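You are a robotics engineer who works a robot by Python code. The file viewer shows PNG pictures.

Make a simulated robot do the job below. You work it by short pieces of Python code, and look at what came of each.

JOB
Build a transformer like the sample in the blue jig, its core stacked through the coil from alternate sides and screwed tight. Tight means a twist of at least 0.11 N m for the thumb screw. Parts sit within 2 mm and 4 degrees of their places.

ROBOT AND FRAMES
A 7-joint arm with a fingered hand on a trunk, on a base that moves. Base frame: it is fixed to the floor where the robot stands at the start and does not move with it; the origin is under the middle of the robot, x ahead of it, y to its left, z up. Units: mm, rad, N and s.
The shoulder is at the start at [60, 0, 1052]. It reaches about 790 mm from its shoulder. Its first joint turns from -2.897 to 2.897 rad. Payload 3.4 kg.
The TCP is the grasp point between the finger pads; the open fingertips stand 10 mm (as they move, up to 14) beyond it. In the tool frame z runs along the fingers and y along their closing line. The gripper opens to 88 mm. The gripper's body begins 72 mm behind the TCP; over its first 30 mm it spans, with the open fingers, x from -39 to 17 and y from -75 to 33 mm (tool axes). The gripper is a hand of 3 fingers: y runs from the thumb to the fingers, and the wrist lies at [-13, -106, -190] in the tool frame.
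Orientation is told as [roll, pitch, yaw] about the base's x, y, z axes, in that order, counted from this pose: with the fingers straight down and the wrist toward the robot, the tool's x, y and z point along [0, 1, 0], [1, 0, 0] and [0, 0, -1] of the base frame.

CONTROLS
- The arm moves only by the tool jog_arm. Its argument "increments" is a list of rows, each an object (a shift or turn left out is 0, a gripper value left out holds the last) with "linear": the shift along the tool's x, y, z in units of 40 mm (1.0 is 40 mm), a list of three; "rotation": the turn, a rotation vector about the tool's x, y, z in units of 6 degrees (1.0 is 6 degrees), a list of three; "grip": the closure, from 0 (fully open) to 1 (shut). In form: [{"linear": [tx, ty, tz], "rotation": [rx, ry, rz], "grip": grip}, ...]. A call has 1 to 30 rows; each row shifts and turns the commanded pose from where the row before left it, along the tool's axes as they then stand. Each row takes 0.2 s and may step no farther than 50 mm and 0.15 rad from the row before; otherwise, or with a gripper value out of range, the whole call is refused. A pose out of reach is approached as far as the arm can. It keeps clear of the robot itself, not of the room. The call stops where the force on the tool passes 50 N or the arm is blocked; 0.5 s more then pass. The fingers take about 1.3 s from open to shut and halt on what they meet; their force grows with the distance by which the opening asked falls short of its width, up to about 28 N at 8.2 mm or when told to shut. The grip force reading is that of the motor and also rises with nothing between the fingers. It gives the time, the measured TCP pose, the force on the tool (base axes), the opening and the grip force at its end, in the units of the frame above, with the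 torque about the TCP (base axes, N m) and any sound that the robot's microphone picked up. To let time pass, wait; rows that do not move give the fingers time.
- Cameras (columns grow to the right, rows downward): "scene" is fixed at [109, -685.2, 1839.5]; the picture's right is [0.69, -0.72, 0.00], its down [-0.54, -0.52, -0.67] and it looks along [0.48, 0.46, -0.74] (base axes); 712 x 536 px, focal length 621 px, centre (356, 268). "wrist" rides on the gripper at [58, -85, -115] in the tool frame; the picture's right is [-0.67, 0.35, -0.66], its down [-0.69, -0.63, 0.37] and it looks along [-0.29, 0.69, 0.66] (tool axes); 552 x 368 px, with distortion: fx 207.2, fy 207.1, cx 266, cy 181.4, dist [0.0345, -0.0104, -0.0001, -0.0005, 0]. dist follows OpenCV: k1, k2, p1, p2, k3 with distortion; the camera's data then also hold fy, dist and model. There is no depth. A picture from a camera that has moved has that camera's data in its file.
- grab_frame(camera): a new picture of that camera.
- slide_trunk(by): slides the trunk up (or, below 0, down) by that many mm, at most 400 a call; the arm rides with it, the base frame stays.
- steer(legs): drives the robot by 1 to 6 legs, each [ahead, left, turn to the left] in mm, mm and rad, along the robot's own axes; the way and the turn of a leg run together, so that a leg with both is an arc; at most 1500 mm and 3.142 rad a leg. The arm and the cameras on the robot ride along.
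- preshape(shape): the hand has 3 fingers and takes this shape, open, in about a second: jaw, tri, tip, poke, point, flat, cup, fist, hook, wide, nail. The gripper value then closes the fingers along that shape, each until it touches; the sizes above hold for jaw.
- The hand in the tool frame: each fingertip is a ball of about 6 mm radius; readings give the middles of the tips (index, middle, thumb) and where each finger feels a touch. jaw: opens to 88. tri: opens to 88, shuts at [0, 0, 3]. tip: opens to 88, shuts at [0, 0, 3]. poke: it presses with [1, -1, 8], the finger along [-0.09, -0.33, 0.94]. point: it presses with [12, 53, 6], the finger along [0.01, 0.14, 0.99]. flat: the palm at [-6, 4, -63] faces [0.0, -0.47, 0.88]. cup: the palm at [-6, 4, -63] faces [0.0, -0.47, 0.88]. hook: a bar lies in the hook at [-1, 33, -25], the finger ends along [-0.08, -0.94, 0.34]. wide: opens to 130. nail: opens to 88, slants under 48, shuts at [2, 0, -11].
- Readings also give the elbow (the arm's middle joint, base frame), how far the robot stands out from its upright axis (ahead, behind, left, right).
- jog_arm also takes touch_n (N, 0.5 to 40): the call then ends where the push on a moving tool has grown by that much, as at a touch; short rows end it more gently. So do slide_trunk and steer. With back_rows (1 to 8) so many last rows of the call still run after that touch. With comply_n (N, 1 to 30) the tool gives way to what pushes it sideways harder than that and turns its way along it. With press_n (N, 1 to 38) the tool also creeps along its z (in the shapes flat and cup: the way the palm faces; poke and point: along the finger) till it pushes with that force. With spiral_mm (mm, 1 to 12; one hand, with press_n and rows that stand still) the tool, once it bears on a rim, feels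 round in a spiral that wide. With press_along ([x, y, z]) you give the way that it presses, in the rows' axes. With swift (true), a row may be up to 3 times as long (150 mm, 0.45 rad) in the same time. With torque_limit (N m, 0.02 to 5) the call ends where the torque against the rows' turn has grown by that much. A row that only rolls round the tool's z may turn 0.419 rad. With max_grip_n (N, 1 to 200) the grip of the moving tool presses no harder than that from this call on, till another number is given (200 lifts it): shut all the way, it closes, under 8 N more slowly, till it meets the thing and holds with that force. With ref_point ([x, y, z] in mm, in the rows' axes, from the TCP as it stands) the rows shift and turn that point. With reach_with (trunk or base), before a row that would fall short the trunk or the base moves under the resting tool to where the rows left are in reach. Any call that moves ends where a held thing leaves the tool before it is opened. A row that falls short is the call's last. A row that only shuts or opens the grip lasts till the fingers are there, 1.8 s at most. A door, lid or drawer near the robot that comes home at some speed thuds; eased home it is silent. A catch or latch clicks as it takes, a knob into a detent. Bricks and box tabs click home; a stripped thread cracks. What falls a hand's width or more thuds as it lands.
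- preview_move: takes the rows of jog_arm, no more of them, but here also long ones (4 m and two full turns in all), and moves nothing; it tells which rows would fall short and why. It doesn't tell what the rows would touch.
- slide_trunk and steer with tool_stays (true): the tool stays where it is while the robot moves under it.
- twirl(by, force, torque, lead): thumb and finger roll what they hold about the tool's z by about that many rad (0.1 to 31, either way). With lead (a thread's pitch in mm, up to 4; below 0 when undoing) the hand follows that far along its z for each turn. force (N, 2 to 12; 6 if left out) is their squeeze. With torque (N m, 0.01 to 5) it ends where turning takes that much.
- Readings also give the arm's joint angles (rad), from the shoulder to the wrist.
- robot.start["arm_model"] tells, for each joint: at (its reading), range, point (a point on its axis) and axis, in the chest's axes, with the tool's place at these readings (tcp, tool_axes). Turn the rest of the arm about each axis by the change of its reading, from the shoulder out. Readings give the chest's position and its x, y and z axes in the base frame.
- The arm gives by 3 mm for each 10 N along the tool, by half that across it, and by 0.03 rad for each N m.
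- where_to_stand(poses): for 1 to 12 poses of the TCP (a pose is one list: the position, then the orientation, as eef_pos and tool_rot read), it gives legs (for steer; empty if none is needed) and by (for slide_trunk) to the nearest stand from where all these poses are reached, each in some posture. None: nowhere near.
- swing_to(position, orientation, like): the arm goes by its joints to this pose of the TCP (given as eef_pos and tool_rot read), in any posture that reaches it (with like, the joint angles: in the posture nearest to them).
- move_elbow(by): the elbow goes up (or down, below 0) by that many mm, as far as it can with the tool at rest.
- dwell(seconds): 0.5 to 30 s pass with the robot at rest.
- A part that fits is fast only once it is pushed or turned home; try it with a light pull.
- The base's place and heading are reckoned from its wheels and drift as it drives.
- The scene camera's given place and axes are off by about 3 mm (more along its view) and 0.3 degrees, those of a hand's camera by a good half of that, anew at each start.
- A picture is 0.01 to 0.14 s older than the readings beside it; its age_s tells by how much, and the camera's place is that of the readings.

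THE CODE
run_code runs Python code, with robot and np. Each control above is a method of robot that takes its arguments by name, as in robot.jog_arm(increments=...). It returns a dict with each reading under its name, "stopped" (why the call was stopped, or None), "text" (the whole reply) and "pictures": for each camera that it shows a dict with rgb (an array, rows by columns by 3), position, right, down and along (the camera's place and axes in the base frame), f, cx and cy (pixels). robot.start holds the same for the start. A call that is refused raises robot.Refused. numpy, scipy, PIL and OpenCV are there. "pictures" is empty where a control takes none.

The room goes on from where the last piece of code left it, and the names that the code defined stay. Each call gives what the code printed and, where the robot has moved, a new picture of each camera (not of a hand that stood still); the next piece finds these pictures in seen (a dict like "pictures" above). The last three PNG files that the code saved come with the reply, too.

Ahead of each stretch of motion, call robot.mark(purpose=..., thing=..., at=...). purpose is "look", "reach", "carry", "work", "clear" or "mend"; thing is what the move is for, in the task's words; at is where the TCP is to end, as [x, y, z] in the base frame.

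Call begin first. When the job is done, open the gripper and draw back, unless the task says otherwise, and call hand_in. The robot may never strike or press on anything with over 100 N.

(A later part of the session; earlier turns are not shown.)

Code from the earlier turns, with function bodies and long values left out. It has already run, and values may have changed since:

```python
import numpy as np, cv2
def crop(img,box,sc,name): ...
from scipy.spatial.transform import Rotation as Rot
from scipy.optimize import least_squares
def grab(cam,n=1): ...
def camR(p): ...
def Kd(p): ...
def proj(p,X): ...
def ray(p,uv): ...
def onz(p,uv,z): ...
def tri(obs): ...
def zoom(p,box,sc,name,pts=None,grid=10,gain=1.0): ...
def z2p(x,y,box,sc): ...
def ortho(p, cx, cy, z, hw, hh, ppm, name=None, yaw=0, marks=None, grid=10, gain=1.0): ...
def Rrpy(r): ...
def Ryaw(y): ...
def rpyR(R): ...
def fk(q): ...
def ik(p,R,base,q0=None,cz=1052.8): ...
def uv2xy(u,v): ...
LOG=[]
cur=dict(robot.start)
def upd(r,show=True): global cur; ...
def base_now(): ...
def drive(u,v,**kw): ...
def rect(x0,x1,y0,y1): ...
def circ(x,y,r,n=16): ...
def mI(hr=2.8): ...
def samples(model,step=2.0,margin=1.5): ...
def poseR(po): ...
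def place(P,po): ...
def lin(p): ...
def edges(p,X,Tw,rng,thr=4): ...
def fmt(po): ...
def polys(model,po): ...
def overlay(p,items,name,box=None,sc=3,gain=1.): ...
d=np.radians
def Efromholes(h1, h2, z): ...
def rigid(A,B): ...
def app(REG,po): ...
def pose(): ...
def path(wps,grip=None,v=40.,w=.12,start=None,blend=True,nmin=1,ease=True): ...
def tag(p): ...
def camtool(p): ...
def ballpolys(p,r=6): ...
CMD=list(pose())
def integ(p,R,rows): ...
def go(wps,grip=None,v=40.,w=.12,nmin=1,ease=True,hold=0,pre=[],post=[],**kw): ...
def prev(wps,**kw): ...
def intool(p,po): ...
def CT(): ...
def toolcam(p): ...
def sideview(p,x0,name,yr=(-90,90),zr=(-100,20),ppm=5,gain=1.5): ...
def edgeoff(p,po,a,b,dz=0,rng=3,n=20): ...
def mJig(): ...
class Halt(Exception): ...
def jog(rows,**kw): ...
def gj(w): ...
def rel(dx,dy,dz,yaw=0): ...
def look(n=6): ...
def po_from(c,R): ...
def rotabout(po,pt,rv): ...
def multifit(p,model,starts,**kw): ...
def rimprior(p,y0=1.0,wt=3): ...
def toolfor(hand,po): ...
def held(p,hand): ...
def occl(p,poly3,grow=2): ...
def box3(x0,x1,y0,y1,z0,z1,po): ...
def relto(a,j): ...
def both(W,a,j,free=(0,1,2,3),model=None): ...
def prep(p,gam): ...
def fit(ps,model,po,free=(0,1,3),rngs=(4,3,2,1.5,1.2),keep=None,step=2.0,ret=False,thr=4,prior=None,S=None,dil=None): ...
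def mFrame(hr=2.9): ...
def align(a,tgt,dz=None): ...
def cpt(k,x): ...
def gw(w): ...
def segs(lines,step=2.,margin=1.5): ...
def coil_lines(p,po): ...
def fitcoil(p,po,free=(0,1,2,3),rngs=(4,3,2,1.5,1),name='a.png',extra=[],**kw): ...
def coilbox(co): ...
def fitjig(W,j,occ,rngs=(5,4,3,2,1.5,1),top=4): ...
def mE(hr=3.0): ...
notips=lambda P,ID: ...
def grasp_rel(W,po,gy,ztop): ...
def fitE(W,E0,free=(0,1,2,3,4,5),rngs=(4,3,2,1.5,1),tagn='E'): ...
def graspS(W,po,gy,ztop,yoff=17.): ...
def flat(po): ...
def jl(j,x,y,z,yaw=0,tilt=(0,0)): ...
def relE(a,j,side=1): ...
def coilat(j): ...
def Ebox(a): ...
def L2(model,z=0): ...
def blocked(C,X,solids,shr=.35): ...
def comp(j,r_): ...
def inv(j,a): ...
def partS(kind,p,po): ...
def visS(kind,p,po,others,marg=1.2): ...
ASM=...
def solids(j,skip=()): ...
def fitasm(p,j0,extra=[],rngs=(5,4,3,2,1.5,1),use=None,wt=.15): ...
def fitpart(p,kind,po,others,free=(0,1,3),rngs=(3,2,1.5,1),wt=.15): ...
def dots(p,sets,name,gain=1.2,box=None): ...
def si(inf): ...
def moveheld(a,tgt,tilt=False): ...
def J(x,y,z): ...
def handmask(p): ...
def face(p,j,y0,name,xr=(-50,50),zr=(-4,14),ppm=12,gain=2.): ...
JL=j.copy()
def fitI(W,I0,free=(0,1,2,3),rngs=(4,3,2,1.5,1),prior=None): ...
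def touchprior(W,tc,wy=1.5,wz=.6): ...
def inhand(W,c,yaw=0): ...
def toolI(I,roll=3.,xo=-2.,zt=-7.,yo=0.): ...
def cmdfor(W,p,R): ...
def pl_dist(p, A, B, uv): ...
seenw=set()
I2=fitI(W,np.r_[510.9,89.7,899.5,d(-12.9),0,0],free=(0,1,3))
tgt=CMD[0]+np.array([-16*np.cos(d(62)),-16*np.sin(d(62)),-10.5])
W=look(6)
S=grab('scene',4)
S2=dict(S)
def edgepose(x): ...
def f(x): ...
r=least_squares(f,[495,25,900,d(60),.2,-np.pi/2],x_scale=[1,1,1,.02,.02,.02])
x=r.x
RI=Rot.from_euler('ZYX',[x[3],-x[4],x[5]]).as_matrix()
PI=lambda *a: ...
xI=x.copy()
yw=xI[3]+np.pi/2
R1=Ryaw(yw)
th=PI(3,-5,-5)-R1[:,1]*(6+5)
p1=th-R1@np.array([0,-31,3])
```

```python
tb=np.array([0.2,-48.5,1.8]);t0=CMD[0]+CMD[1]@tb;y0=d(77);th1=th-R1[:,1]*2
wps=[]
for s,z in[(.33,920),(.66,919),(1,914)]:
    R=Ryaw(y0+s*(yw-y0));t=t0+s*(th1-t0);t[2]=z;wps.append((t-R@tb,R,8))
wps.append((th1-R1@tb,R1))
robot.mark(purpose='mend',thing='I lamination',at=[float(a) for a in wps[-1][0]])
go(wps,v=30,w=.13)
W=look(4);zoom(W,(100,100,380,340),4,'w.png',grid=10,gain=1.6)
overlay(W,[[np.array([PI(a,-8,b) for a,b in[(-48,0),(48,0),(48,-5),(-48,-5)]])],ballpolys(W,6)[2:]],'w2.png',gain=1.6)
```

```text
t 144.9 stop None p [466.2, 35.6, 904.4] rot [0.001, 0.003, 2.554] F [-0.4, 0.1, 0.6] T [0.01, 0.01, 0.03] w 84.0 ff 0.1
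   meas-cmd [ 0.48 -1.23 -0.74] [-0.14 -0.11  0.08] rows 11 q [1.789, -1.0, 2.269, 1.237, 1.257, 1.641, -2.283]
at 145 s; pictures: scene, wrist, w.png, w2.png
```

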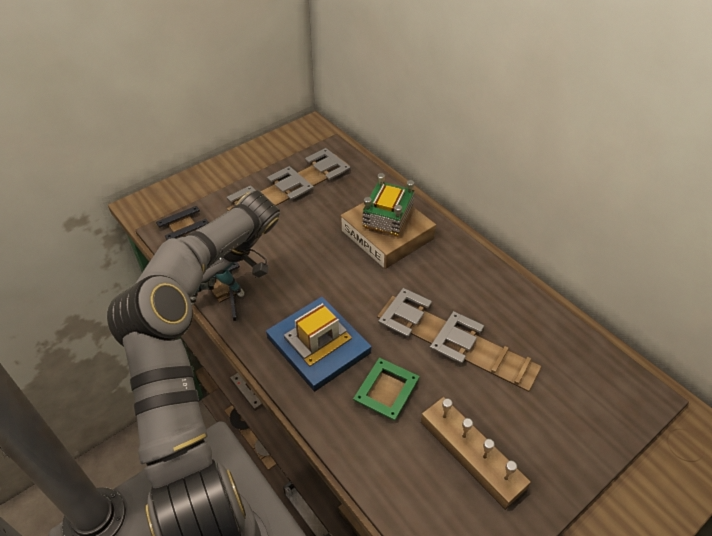

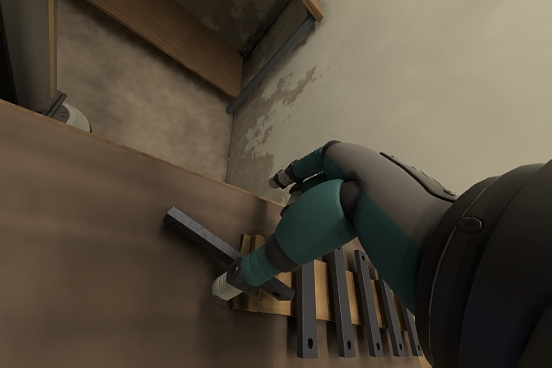

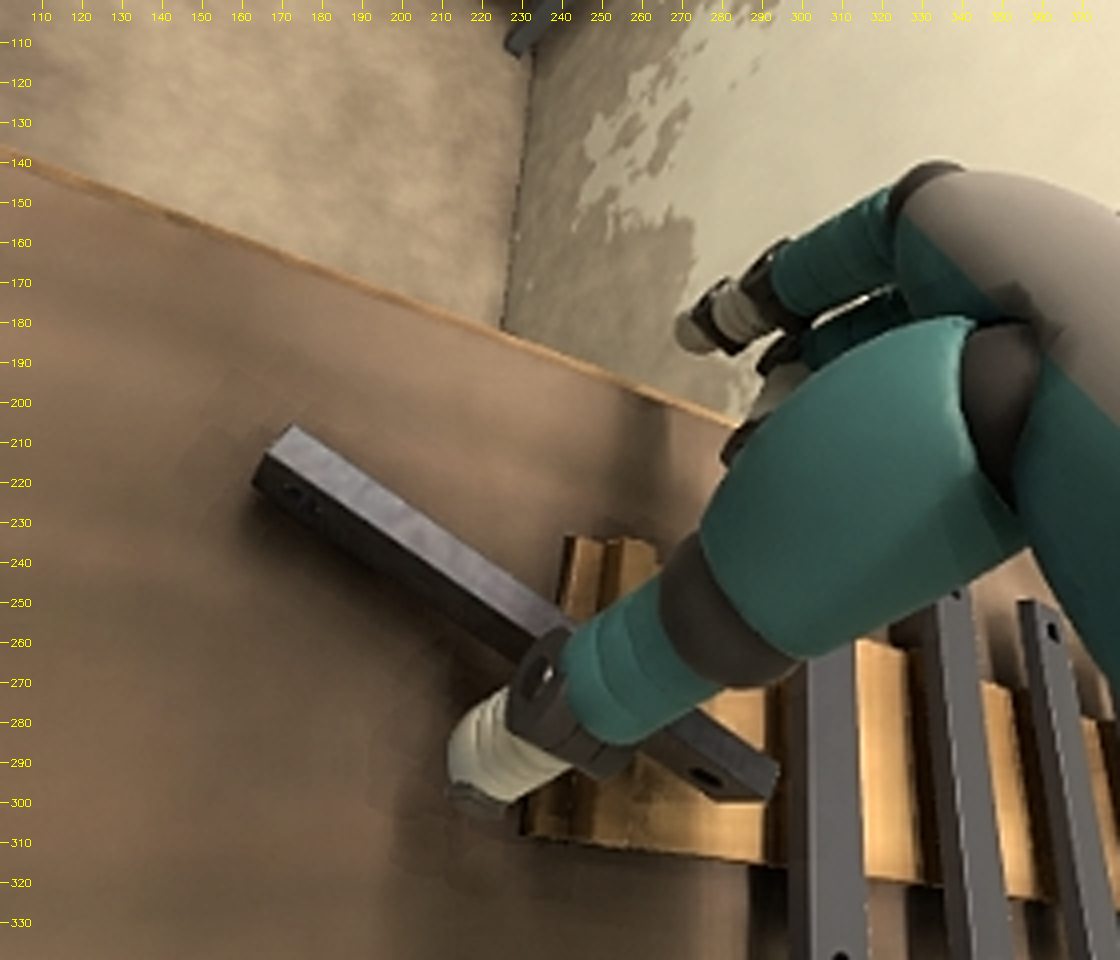

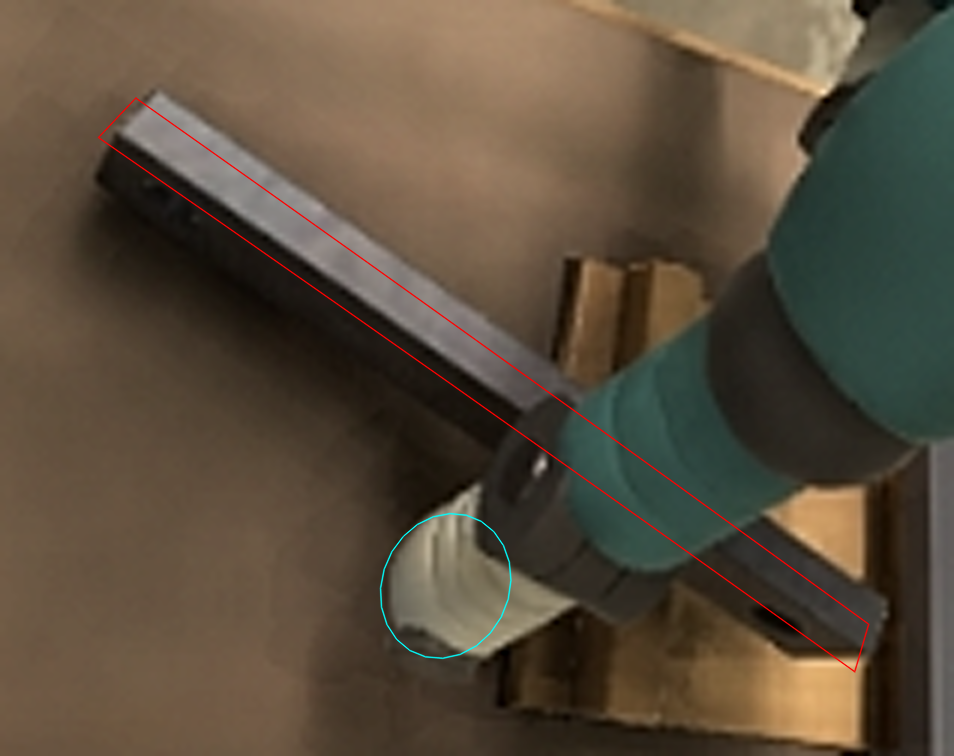

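```python
go([rel(0,17,0)],v=6)
W=look(4);zoom(W,(100,100,380,340),4,'w.png',grid=10,gain=1.6)
```

```text
t 146.2 stop None p [451.1, 45.5, 906.9] rot [-0.001, 0.004, 2.552] F [-1.1, -1.0, -0.8] T [-0.01, -0.04, 0.02] w 84.0 ff 0.0
   meas-cmd [-0.49 -0.78  1.76] [-0.08 -0.22 -0.03] rows 5 q [1.716, -1.007, 2.21, 1.272, 1.306, 1.648, -2.272]
at 146 s; pictures: scene, wrist, w.png
```

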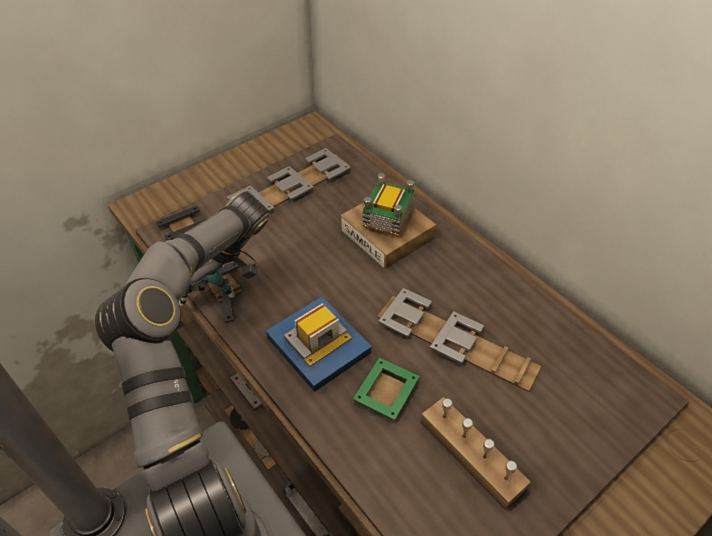

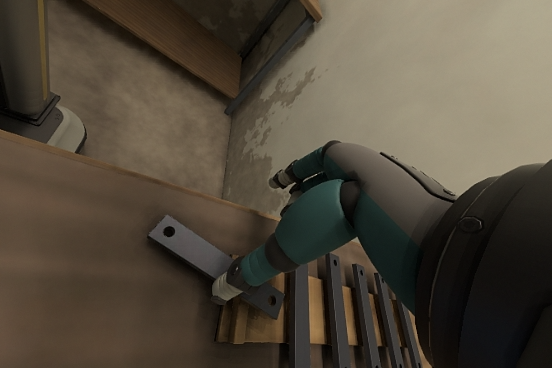

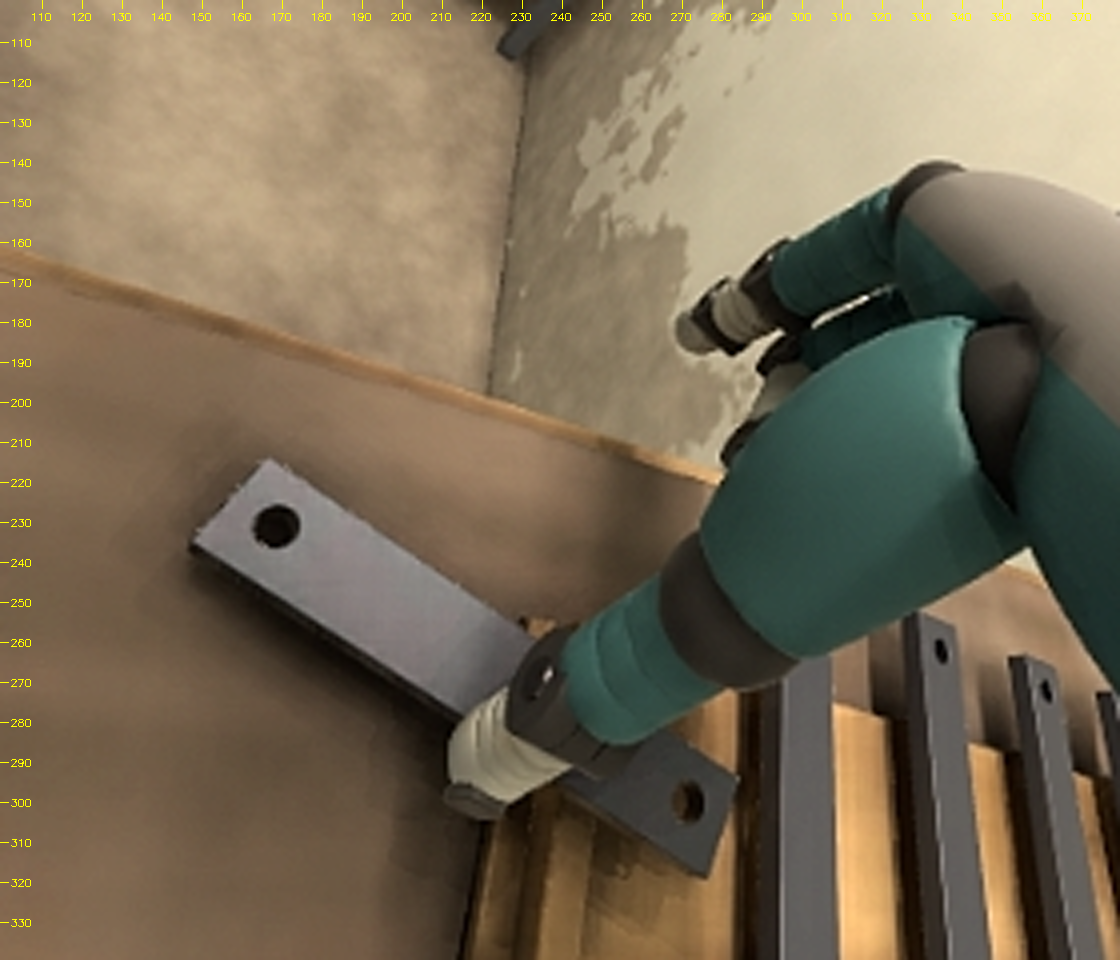

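```python
def f(x):
    R=Rot.from_euler('ZYX',[x[3],-x[4],x[5]]).as_matrix();P=lambda *a:R@np.array(a,float)+x[:3]
    r=[]
    for a,uv in[((-48,8,0),(166.5,213.5)),((-48,-8,0),(147.7,233.8)),((-40,0,0),(168.2,230.5)),((40,0,0),(271.5,299.7)),((48,8,0),(284,293.5)),((48,-8,0),(276.5,318.5))]: r+=list(proj(W,P(*a))[0]-uv)
    return r
x=least_squares(f,[482,25,896,d(56),.17,0],x_scale=[1,1,1,.02,.02,.02]).x;print(x[:3].round(1),np.degrees(x[3:]).round(1),np.round(f(x),1))
prep(W,.7)
I1,inf=fit(W,mI(3),edgepose(x),free=(0,1,2,3,4,5),rngs=(2,1.5,1),thr=3,step=1.)
print(fmt(I1),inf,np.degrees(Rot.from_matrix(poseR(I1)).as_euler('ZYX')).round(1))
print(box3(-48,48,-8,8,-5,0,I1).round(1))
I2=fitI(W,I2,free=(0,1,2,3))
overlay(W,[polys(mI(3),I1),polys(mI(3),I2)],'w.png',gain=1.5)
```

```text
[481.1  24.4 894.2] [55.5 12.4  0.1] [ 0.1  0.  -0.5 -0.   0.5  0.1 -0.4 -0.5  0.1  0.   0.2  0.3]
481.72 24.59 894.76 yaw 55.59 tilt 9.00 -6.48 {'n': 187, 'med': 0.099, 'inl': 0.91, 'dil': 0.0} [ 56.1 -11.1  -0.3]
[[462.7 -18.2 880.7]
 [515.2  60.  899.1]
 [501.9  69.  899. ]
 [449.4  -9.3 880.6]
 [462.1 -19.  885.6]
 [514.6  59.2 904. ]
 [501.3  68.2 903.9]
 [448.8 -10.1 885.5]]
I 544.71 83.26 899.09 yaw -12.36 {'n': 63, 'med': 0.063, 'inl': 0.98} centre in tool [-82.54 -56.76   6.36]
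at 146 s; pictures: w.png
```

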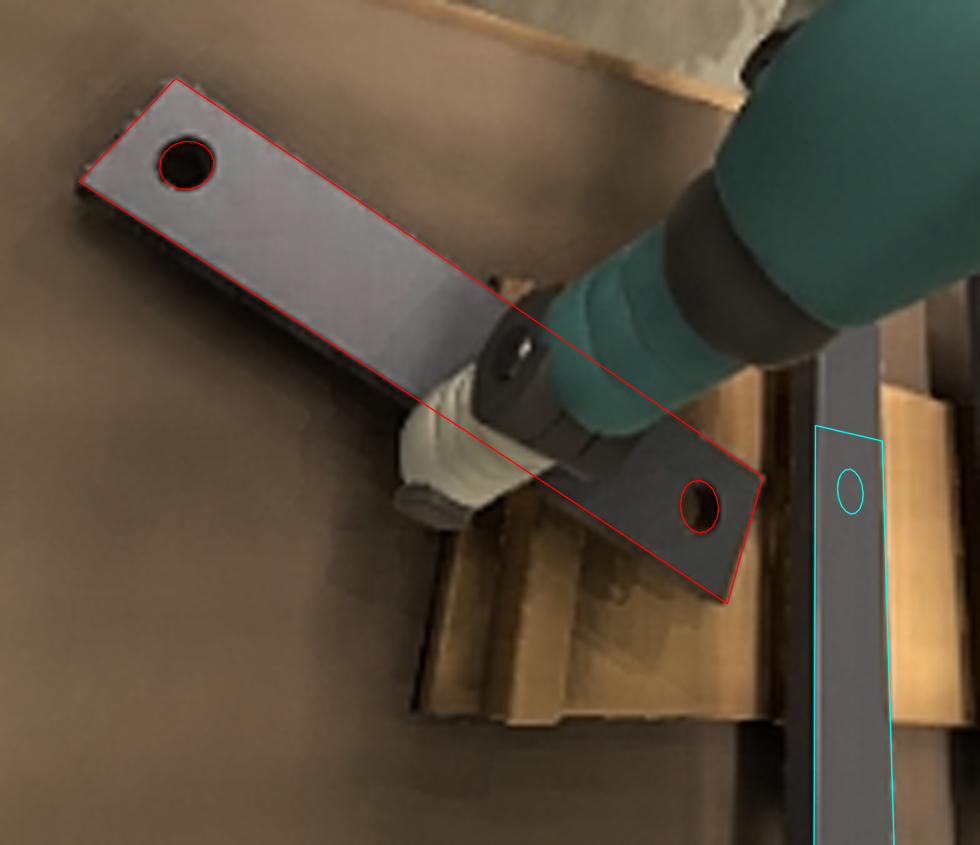

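```python
I2=np.r_[510.9,89.43,899.5,d(-12.67),0,0]
FL=np.diag([-1.,1,-1])
def toolI(I,gx,z,s=1):
    """tool pose over the I; s=+1: tool y along the I's +y (tool x = -I x)"""
    return place([[gx,0,z]],I)[0],poseR(I)@(FL if s>0 else np.diag([1.,-1,-1]))
ph,Rh=toolI(I1,35,13)
robot.mark(purpose='reach',thing='I lamination',at=[float(a) for a in toolI(I1,35,0)[0]])
prev([(CMD[0]+[3,-1,12],CMD[1],8),(ph,Rh)])
go([(CMD[0]+[4,-2,14],CMD[1],10),(ph+[0,0,6],Rh)],v=25)
upd(robot.preshape(shape='jaw'))
go([(ph,Rh)],grip=gj(26),v=4,hold=2)
print(cur['fingertips'])
W=look(6);prep(W,.7)
I1,inf=fit(W,mI(3),I1,free=(0,1,2,3,4,5),rngs=(5,4,3,2,1.5,1),thr=3,step=1.,prior=lambda q:np.r_[.02*(q[:3]-I1[:3]),10*(q[3:]-I1[3:])])
print(fmt(I1),inf,np.degrees(Rot.from_matrix(poseR(I1)).as_euler('ZYX')).round(1),intool(W,I1))
overlay(W,[polys(mI(3),I1),ballpolys(W,5.5)],'w.png',gain=1.5)
```

```text
every row is in reach
fingertips at the last pose, as now bent (base frame): [[461.0, 77.0, 911.0], [501.0, 50.0, 954.0], [540.0, 24.0, 914.0]]
t 147.5 stop None p [499.6, 50.0, 922.6] rot [-0.192, 0.004, 2.553] F [0.1, -0.5, 0.6] T [-0.01, -0.01, 0.03] w 84.0 ff 0.0
   meas-cmd [ 0.19 -1.08  2.36] [-0.02  0.1   0.2 ] rows 4 q [1.806, -0.997, 2.21, 1.225, 1.375, 1.597, -2.409]
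t 148.4 stop None p [499.7, 50.2, 922.3] rot [-0.192, 0.004, 2.553] F [0.1, 0.3, -0.1] T [0.01, 0.0, 0.0] w 84.1 ff 0.1
t 150.2 stop None p [497.8, 51.0, 913.3] rot [-0.192, 0.004, 2.553] F [-0.5, 0.1, 0.4] T [0.01, -0.03, 0.0] w 26.4 ff 0.1
   meas-cmd [-1.61 -0.08 -0.94] [-0.02  0.1   0.2 ] rows 6 q [1.805, -1.007, 2.215, 1.23, 1.382, 1.585, -2.417]
[[5.4, 17.6, 2.7], [-9.1, 17.7, 2.3], [1.1, -18.3, 2.1]]
482.55 22.16 897.14 yaw 55.12 tilt 9.94 -5.80 {'n': 217, 'med': 0.087, 'inl': 0.95, 'dil': 0.0} [ 55.5 -11.5   0.9] (array([36.07999886, -1.96935702, 10.36797967]), array([[-0.99988787, -0.01337388,  0.00673711],
       [-0.01348318,  0.99977381, -0.01644798],
       [-0.00651561, -0.01653697, -0.99984203]]))
at 150 s; pictures: scene, wrist, w.png
```

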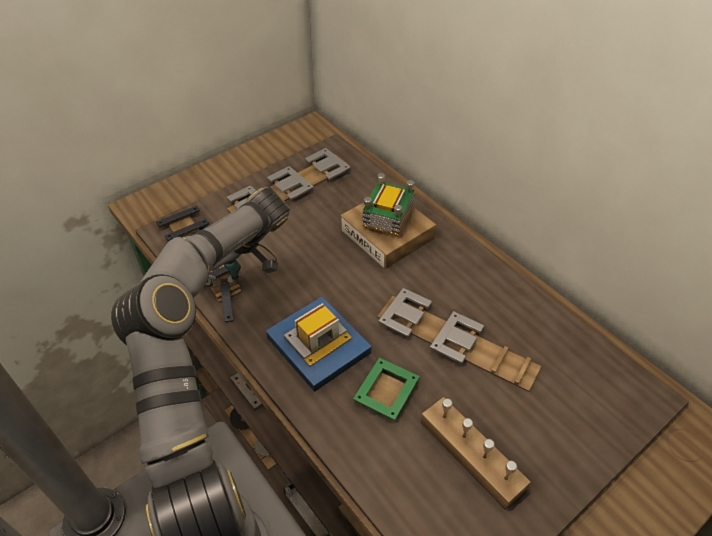

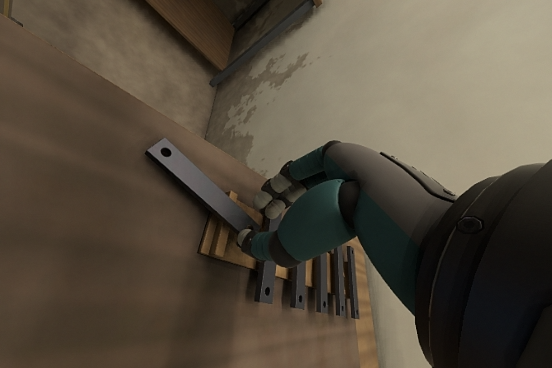

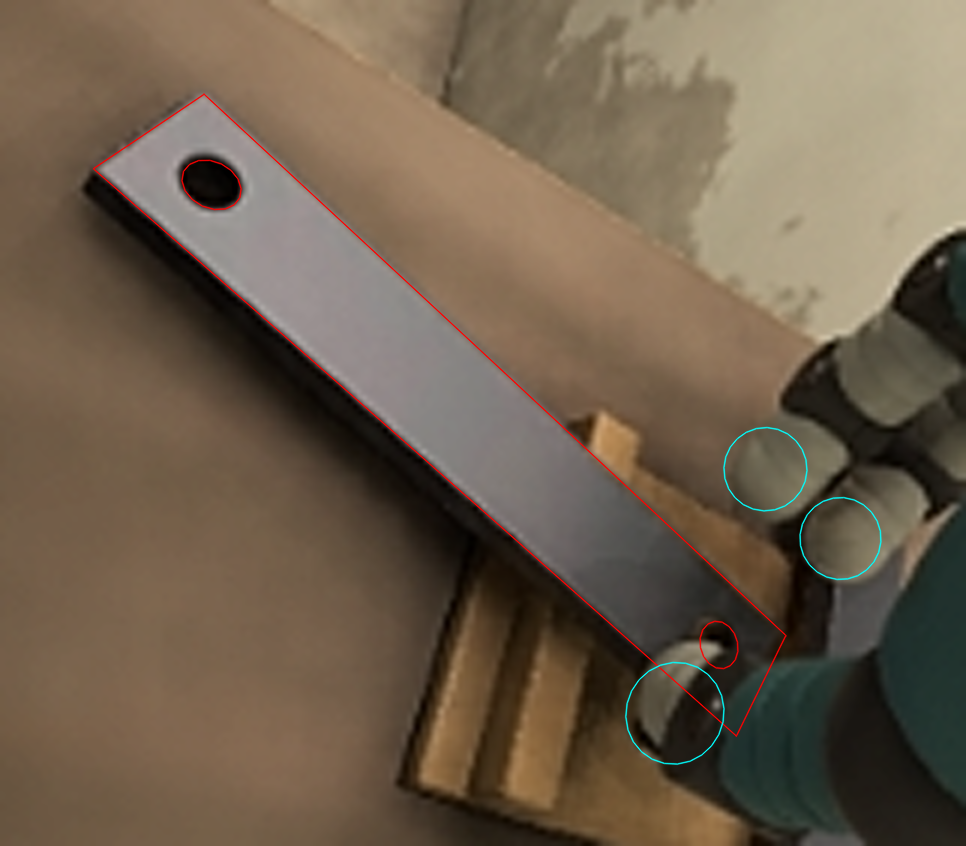

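```python
go([rel(1.5,-1.0,10.9)],v=4,touch_n=4)
jog([{'grip':gj(9)},{},{}]);print(cur['fingertips'],cur.get('touch'))
W=look(4);prep(W,.7)
I1b,inf=fit(W,mI(3),I1,free=(0,1,2,3,4,5),rngs=(5,4,3,2,1.5,1),thr=3,step=1.,prior=lambda q:np.r_[.02*(q[:3]-I1[:3]),10*(q[3:]-I1[3:])])
def showin(W,I):
    c,Rr=intool(W,I);ax=Rr[:,0]*np.sign(Rr[0,0]);ay=Rr[:,1]*np.sign(Rr[1,1])
    print('in tool: centre',c.round(2),'at x=0:',(c-ax*c[0]/ax[0]).round(2),'yaw %.1f droop %.1f roll %.1f'%tuple(np.degrees([np.arctan2(ax[1],ax[0]),np.arcsin(ax[2]),np.arcsin(ay[2])])))
print(fmt(I1b),inf);showin(W,I1b)
overlay(W,[polys(mI(3),I1b),ballpolys(W,5.5)],'w.png',gain=1.5)
```

```text
t 151.5 stop None p [500.8, 51.2, 905.1] rot [-0.192, 0.004, 2.553] F [-0.7, -0.6, 0.4] T [-0.02, 0.03, 0.01] w 26.7 ff 0.0
   meas-cmd [0.17 0.2  1.84] [-0.02  0.1   0.2 ] rows 5 q [1.813, -1.028, 2.224, 1.229, 1.391, 1.574, -2.433]
t 153.2 stop None p [501.0, 51.2, 905.0] rot [-0.192, 0.004, 2.553] F [0.2, 0.4, 0.2] T [0.02, -0.01, 0.0] w 14.0 ff 12.5
   meas-cmd [0.37 0.2  1.74] [-0.02  0.1   0.2 ] rows 3 q [1.815, -1.028, 2.224, 1.227, 1.391, 1.576, -2.433]
[[3.4, 11.0, 3.6], [-7.6, 11.3, 2.8], [-0.2, -12.2, 2.6]] [[3.9, 8.4, 3.2], [-8.5, 7.3, 2.8], [0.1, -8.4, 2.1]]
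480.80 23.15 896.55 yaw 53.09 tilt 9.13 -7.23 {'n': 184, 'med': 0.087, 'inl': 0.95, 'dil': 0.0}
in tool: centre [3.483e+01 1.030e+00 3.000e-02] at x=0: [ 0.   -0.5  -0.32] yaw 2.5 droop 0.6 roll 0.6
at 153 s; pictures: scene, wrist, w.png
```

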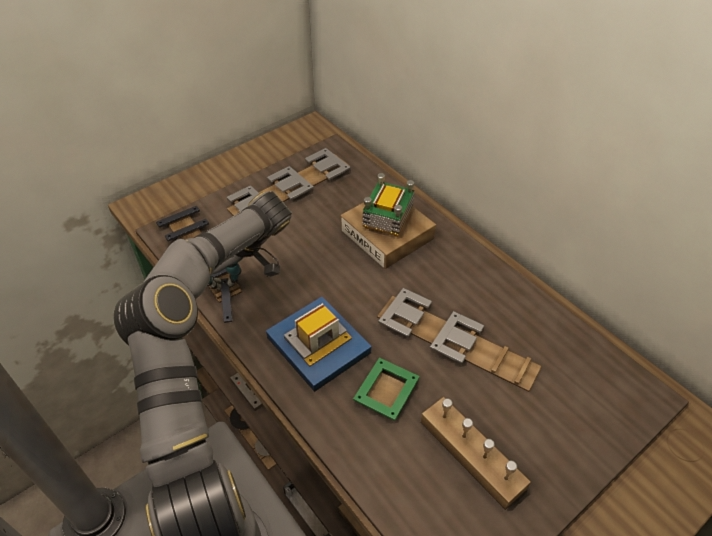

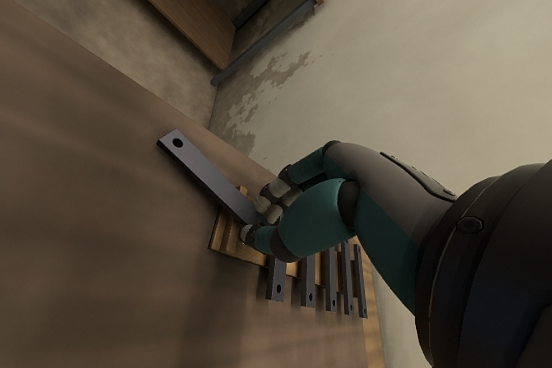

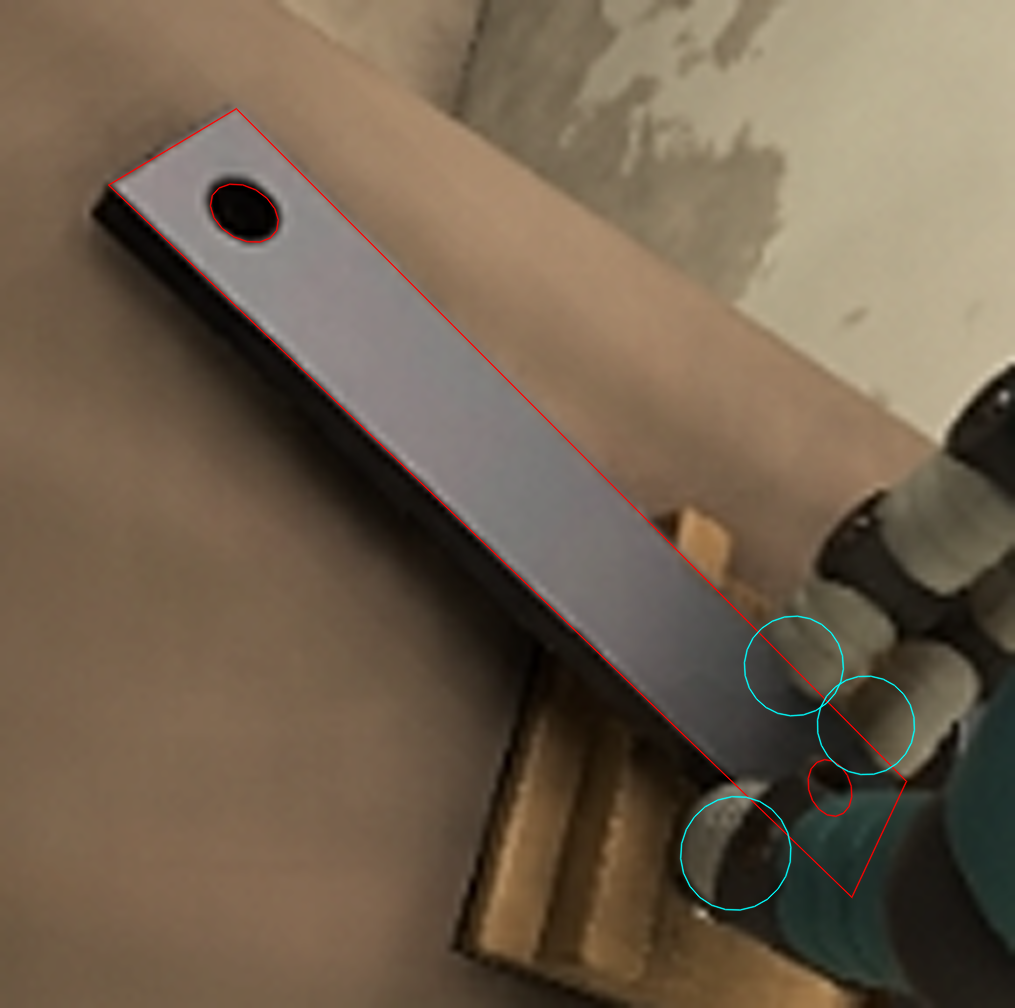

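```python
robot.mark(purpose='carry',thing='I lamination',at=[590.,-216.,915.])
jog([{'grip':gj(5.5)}]);print(cur['fingertips'],cur.get('touch'))
go([(CMD[0]+[0,0,20],CMD[1])],v=8);print(cur['fingertips'],cur.get('touch'))
W=look(4);prep(W,.7)
def fitIh(W,c0,droops=(0,4,8,14,20),yaws=(0,),wt=.02):
    best=None
    for dr in droops:
      for yw_ in yaws:
        R0=W['tR']@Rot.from_euler('zy',[d(yw_),-d(dr)*np.sign(c0[0])]).as_matrix()
        I0=po_from(W['tp']+W['tR']@[0,c0[1],c0[2]]+R0@[c0[0],0,0],R0@FL)
        I_,inf=fit(W,mI(3),I0,free=(0,1,2,3,4,5),rngs=(6,4,3,2,1.5,1),thr=3,step=1.,prior=lambda q:np.r_[wt*(q[:3]-I0[:3]),3*(q[3:]-I0[3:])])
        if best is None or inf['n']*inf['inl']>best[1]['n']*best[1]['inl']: best=(I_,inf)
    print(fmt(best[0]),best[1]);showin(W,best[0]);return best[0]
I1h=fitIh(W,(34.8,-.5,-.3),yaws=(2,))
overlay(W,[polys(mI(3),I1h),ballpolys(W,5.5)],'w.png',gain=1.5)
```

```text
t 154.1 stop None p [500.9, 51.4, 905.0] rot [-0.192, 0.004, 2.553] F [-0.8, 0.3, -0.3] T [0.02, 0.0, -0.03] w 12.2 ff 17.4
   meas-cmd [0.27 0.4  1.74] [-0.02  0.1   0.2 ] rows 1 q [1.813, -1.028, 2.225, 1.227, 1.393, 1.574, -2.433]
[[5.3, 10.8, 3.4], [-7.6, 11.3, 2.8], [-0.2, -12.2, 2.6]] [[4.4, 8.2, 3.4], [-9.8, 6.6, 3.0], [0.3, -7.4, 2.1]]
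t 155.7 stop None p [499.7, 50.6, 923.1] rot [-0.195, 0.004, 2.55] F [-0.6, -0.1, 0.1] T [0.02, 0.01, 0.02] w 11.2 ff 20.4
   meas-cmd [-0.93 -0.4  -0.16] [0.12 0.01 0.03] rows 5 q [1.808, -0.997, 2.208, 1.218, 1.377, 1.6, -2.403]
[[6.0, 9.3, 3.2], [-7.6, 11.3, 2.8], [-0.2, -12.2, 2.6]] [[5.9, 6.8, 3.0], [-9.0, 6.9, 3.0], [0.0, -9.0, 2.3]]
482.33 22.63 912.65 yaw 54.28 tilt 12.50 -12.24 {'n': 181, 'med': 0.068, 'inl': 0.94, 'dil': 0.0}
in tool: centre [35.18 -0.54  3.85] at x=0: [ 0.   -0.65  0.17] yaw 0.2 droop 6.0 roll 2.7
at 156 s; pictures: scene, wrist, w.png
```

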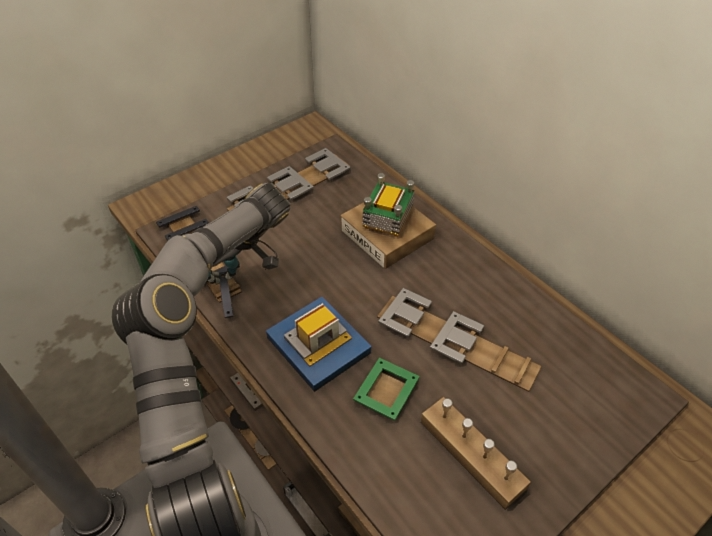

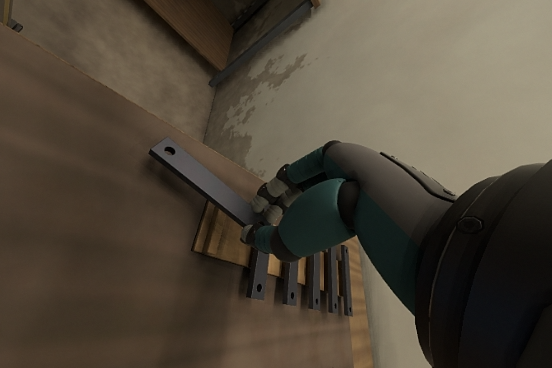

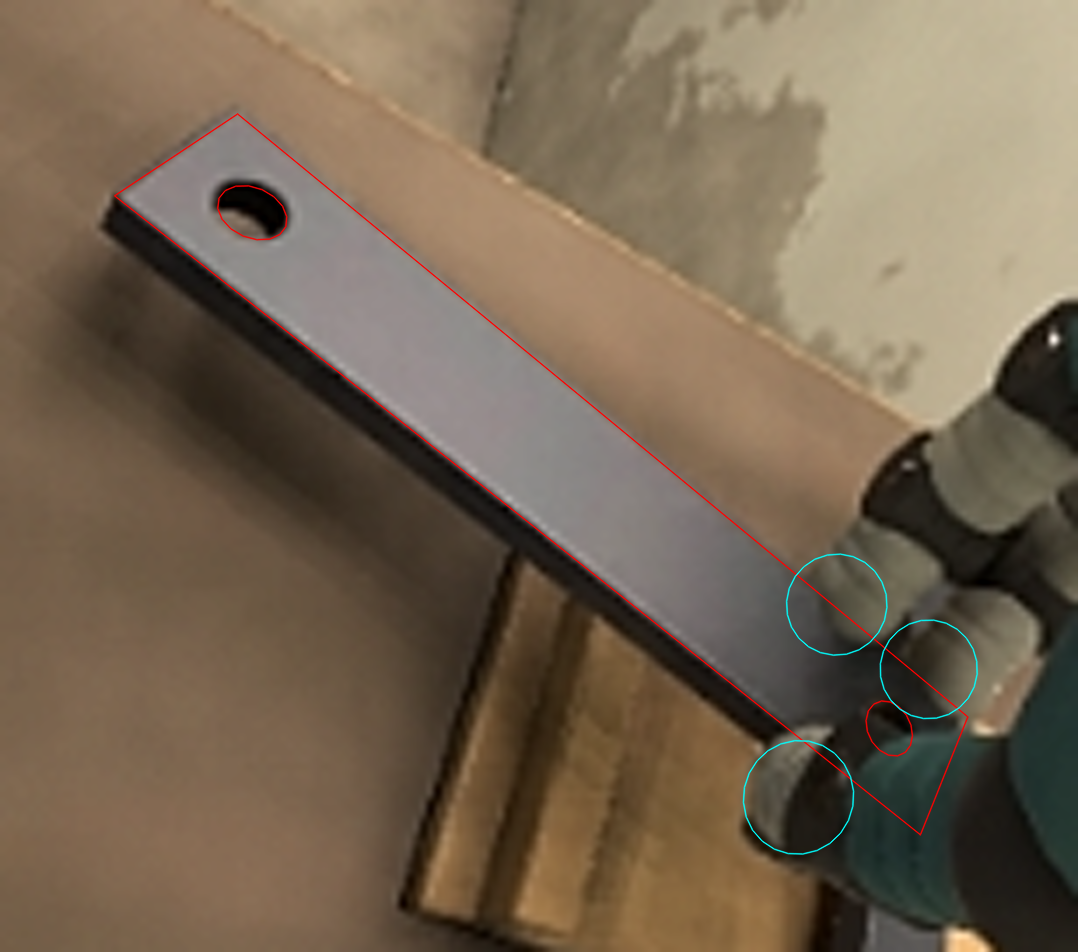

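```python
j=flat(JL);print(fmt(j))
def RJ(yaw_deg,tilt_deg=0,pitch_deg=0):
    """tool at jig-relative yaw; tilt>0 raises the tool's +x side"""
    return Ryaw(j[3]+d(yaw_deg))@Rot.from_euler('yx',[d(tilt_deg),d(pitch_deg)]).as_matrix()
print(RJ(90,9).round(3))
wps=[(J(30,165,34),RJ(146,2),40),(J(98,60,34),RJ(136,8),50),(J(92,-42,31),RJ(112,9),25),(J(59,-38,27),RJ(90,9))]
rows=path(wps,v=45,w=.12,start=tuple(CMD));tr=integ(CMD[0],CMD[1],rows)
for p,R in tr:
    pts=np.array([p+R@[x_,y_,2+x_*.14] for x_ in np.linspace(-13,83,25) for y_ in(-8,8)]);L=(pts-j[:3])@poseR(j)
    dd=np.hypot(np.maximum(abs(L[:,0])-31,0),np.maximum(abs(L[:,1])-23.5,0));print(((p-j[:3])@poseR(j)).round(0),'coil gap %.0f low %.0f'%(dd.min(),L[:,2].min()))
print(robot.preview_move(increments=rows)['text'])
```

```text
536.88 -177.99 905.66 yaw -6.84
[[-0.981  0.119 -0.155]
 [ 0.118  0.993  0.019]
 [ 0.156  0.    -0.988]]
[-44. 211.  21.] coil gap 122 low -5
[ -9. 189.  27.] coil gap 93 low 8
[ 24. 165.  32.] coil gap 68 low 20
[ 51. 133.  34.] coil gap 38 low 26
[73. 98. 34.] coil gap 6 low 29
[90. 61. 34.] coil gap 0 low 31
[95. 28. 33.] coil gap 0 low 31
[94.  0. 32.] coil gap 6 low 30
[ 92. -25.  31.] coil gap 20 low 29
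[ 87. -37.  30.] coil gap 23 low 28
[ 78. -40.  29.] coil gap 19 low 27
[ 69. -39.  28.] coil gap 12 low 26
[ 62. -38.  27.] coil gap 8 low 25
[ 59. -38.  27.] coil gap 6 low 25
would fall short: row 5 (row 5: the arm is stretched; short by 11.0 mm and 0.017 rad; another posture of the arm reaches the last pose; with reach_with the robot looks for a place from which the rows are in reach)
fingertips at the last pose, as now bent (base frame): [[585.0, -211.0, 931.0], [600.0, -212.0, 929.0], [589.0, -234.0, 931.0]]
at 156 s; pictures: scene, wrist
```

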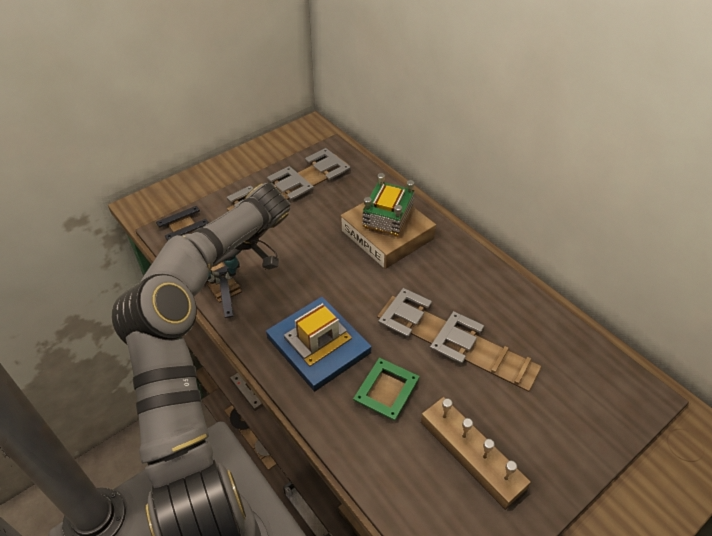

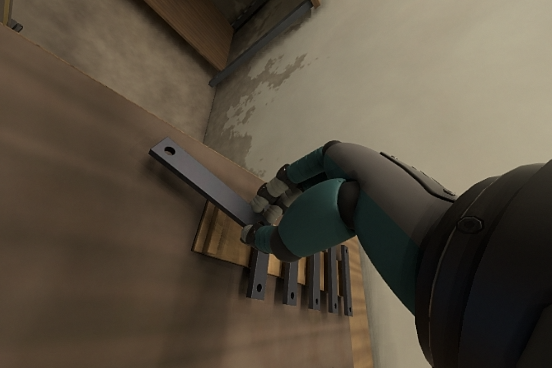

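```python
def clear_I(rows,x0=-13,x1=83,sl=.14):
    out=[]
    for p,R in integ(CMD[0],CMD[1],rows):
        pts=np.array([p+R@[x_,y_,5+x_*sl] for x_ in np.linspace(x0,x1,25) for y_ in(-8,8)]);L=(pts-j[:3])@poseR(j)
        dd=np.linalg.norm(np.c_[np.maximum(abs(L[:,0])-31,0),np.maximum(abs(L[:,1])-23.5,0),np.maximum(L[:,2]-55,0)],axis=1);out.append((*((p-j[:3])@poseR(j)).round(0),round(dd.min()),round(L[:,2].min())))
    print(np.array(out,int))
wps=[(J(15,85,84),RJ(112,8),60),(J(59,-44,84),RJ(90,9),22),(J(59,-41,26),RJ(90,9))]
rows=path(wps,v=45,w=.13,start=tuple(CMD));clear_I(rows)
tx=robot.preview_move(increments=rows)['text'];print(tx)
if tx.startswith('every'):
    jog(rows);print(cur['fingertips'],cur.get('touch'))
    W=look(4);prep(W,.7)
    I1h=fitIh(W,(35,-.6,.2))
    j,inf=fitasm(W,j,extra=[('I',I1h)]);print(fmt(j),si(inf));print(relto(I1h,j))
    overlay(W,[polys(mI(3),I1h),polys(mE(),comp(j,ASM['E1'][1])),polys(mFrame(),comp(j,ASM['frame'][1]))],'w.png',gain=1.3)
```

```text
[[-56 211  23 130  -7]
 [-44 189  34 112   8]
 [-32 168  44  95  22]
 [-19 146  55  79  37]
 [ -7 124  65  63  52]
 [  6  99  74  44  65]
 [ 19  69  81  27  75]
 [ 33  33  84  24  79]
 [ 47  -8  84  24  79]
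 [ 59 -42  71  16  66]
 [ 59 -42  41  10  36]
 [ 59 -41  26  10  21]]
every row is in reach
fingertips at the last pose, as now bent (base frame): [[585.0, -214.0, 930.0], [600.0, -215.0, 928.0], [588.0, -237.0, 930.0]]
t 158.8 stop None p [593.1, -224.5, 932.4] rot [0.158, 0.005, 1.456] F [-0.3, 0.1, -0.5] T [0.03, -0.02, -0.06] w 11.7 ff 19.3
   meas-cmd [2.53 1.23 0.74] [-0.28  0.09  0.27] rows 12 q [2.192, -0.902, 1.991, 1.607, 1.395, 1.628, -1.995]
[[5.1, 11.1, 2.8], [-9.8, 11.2, 3.6], [1.3, -12.1, 2.1]] [[4.9, 8.4, 3.2], [-9.3, 8.2, 3.0], [0.9, -9.1, 1.4]]
550.36 -224.92 923.44 yaw 23.88 tilt -36.20 32.27 {'n': 244, 'med': 0.073, 'inl': 0.89, 'dil': 0.0}
in tool: centre [38.23 -3.82 14.48] at x=0: [ 0.   18.01 46.18] yaw -29.7 droop -35.8 roll 20.3
537.59 -179.31 906.01 yaw -6.91 {'n': 510, 'med': 0.419, 'inl': 0.57}
dx 18.16 dy -43.75 dz 17.43 dyaw 30.79 tilt -36.20 32.27
Traceback (most recent call last):
  File "code84", line 15, in <module>
    overlay(W,[polys(mI(3),I1h),polys(mE(),comp(j,ASM['E1'][1])),polys(mFrame(),comp(j,ASM['frame'][1]))],'w.png',gain=1.3)
                                                                                       ~~~^^^^^^^^^
KeyError: 'frame'
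at 159 s; pictures: scene, wrist
```

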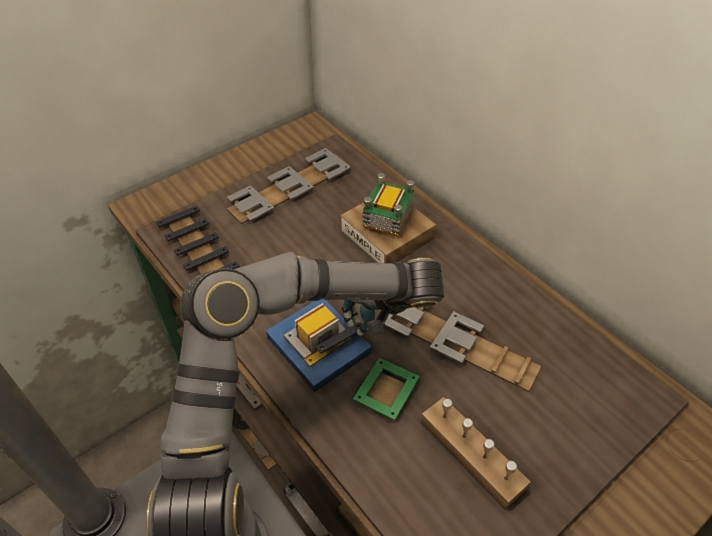

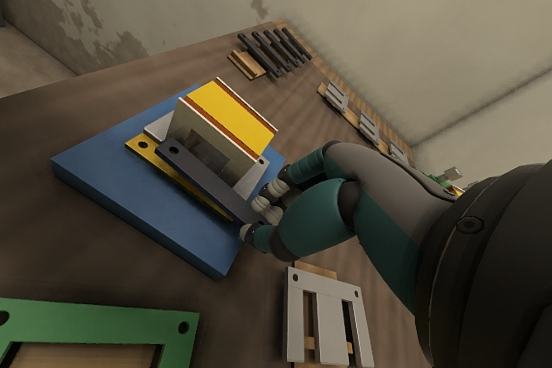

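```python
print({k:(v[0],np.round(v[1],2)) for k,v in ASM.items()})
def fitIh(W,c0,droops=(0,3,6,9,13),yaws=(0,),wt=.6,rngs=(3,2,1.5,1)):
    best=None;g=W['tp']+W['tR']@[0,c0[1],c0[2]]
    for dr in droops:
      for yw_ in yaws:
        R0=W['tR']@Rot.from_euler('zy',[d(yw_),-d(dr)*np.sign(c0[0])]).as_matrix()
        I0=po_from(g+R0@[c0[0],0,0],R0@FL)
        I_,inf=fit(W,mI(3),I0,free=(0,1,2,3,4,5),rngs=rngs,thr=3,step=1.,prior=lambda q:np.r_[wt*(place([[c0[0],0,0]],q)[0]-g),10*(q[3:]-I0[3:])])
        if best is None or inf['n']*inf['inl']>best[1]['n']*best[1]['inl']: best=(I_,inf)
    print(fmt(best[0]),best[1]);showin(W,best[0]);return best[0]
I1h=fitIh(W,(35,-.6,.2))
j,inf=fitasm(W,j,extra=[('I',I1h)],rngs=(6,5,4,3,2,1.5,1));print(fmt(j),si(inf));print(relto(I1h,j))
def asmpolys(j,names=None):
    M={'E':mE(),'I':mI(3),'frame':mFrame(),'jig':mJig()}
    return [q for n,(k,r_) in ASM.items() if k in M and k!='jig' and (names is None or n in names) for q in polys(M[k],comp(j,r_))]
overlay(W,[polys(mI(3),I1h),asmpolys(j)],'w.png',gain=1.3)
zoom(W,(110,70,300,260),6,'w2.png',gain=1.4)
```

```text
{'jig': ('jig', array([0., 0., 0., 0., 0., 0.])), 'brass': ('frame', array([-0.25,  0.15,  4.  ,  0.  ,  0.  ,  0.  ])), 'coil': ('coil', array([-0.3, -0.2, -9.2,  0. ,  0. ,  0. ])), 'E1': ('E', array([-0.15, -1.28,  9.  , -0.  ,  0.  ,  0.  ]))}
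555.79 -219.80 931.83 yaw -10.33 tilt -1.77 1.21 {'n': 182, 'med': 0.052, 'inl': 0.98, 'dil': 0.0}
in tool: centre [34.82  1.86  5.41] at x=0: [ 0.   -0.39  0.37] yaw 3.7 droop 8.2 roll 1.1
537.42 -178.74 904.42 yaw -6.90 {'n': 519, 'med': 0.19, 'inl': 0.69}
dx 23.17 dy -38.56 dz 27.41 dyaw -3.43 tilt -1.77 1.21
at 159 s; pictures: w.png, w2.png
```

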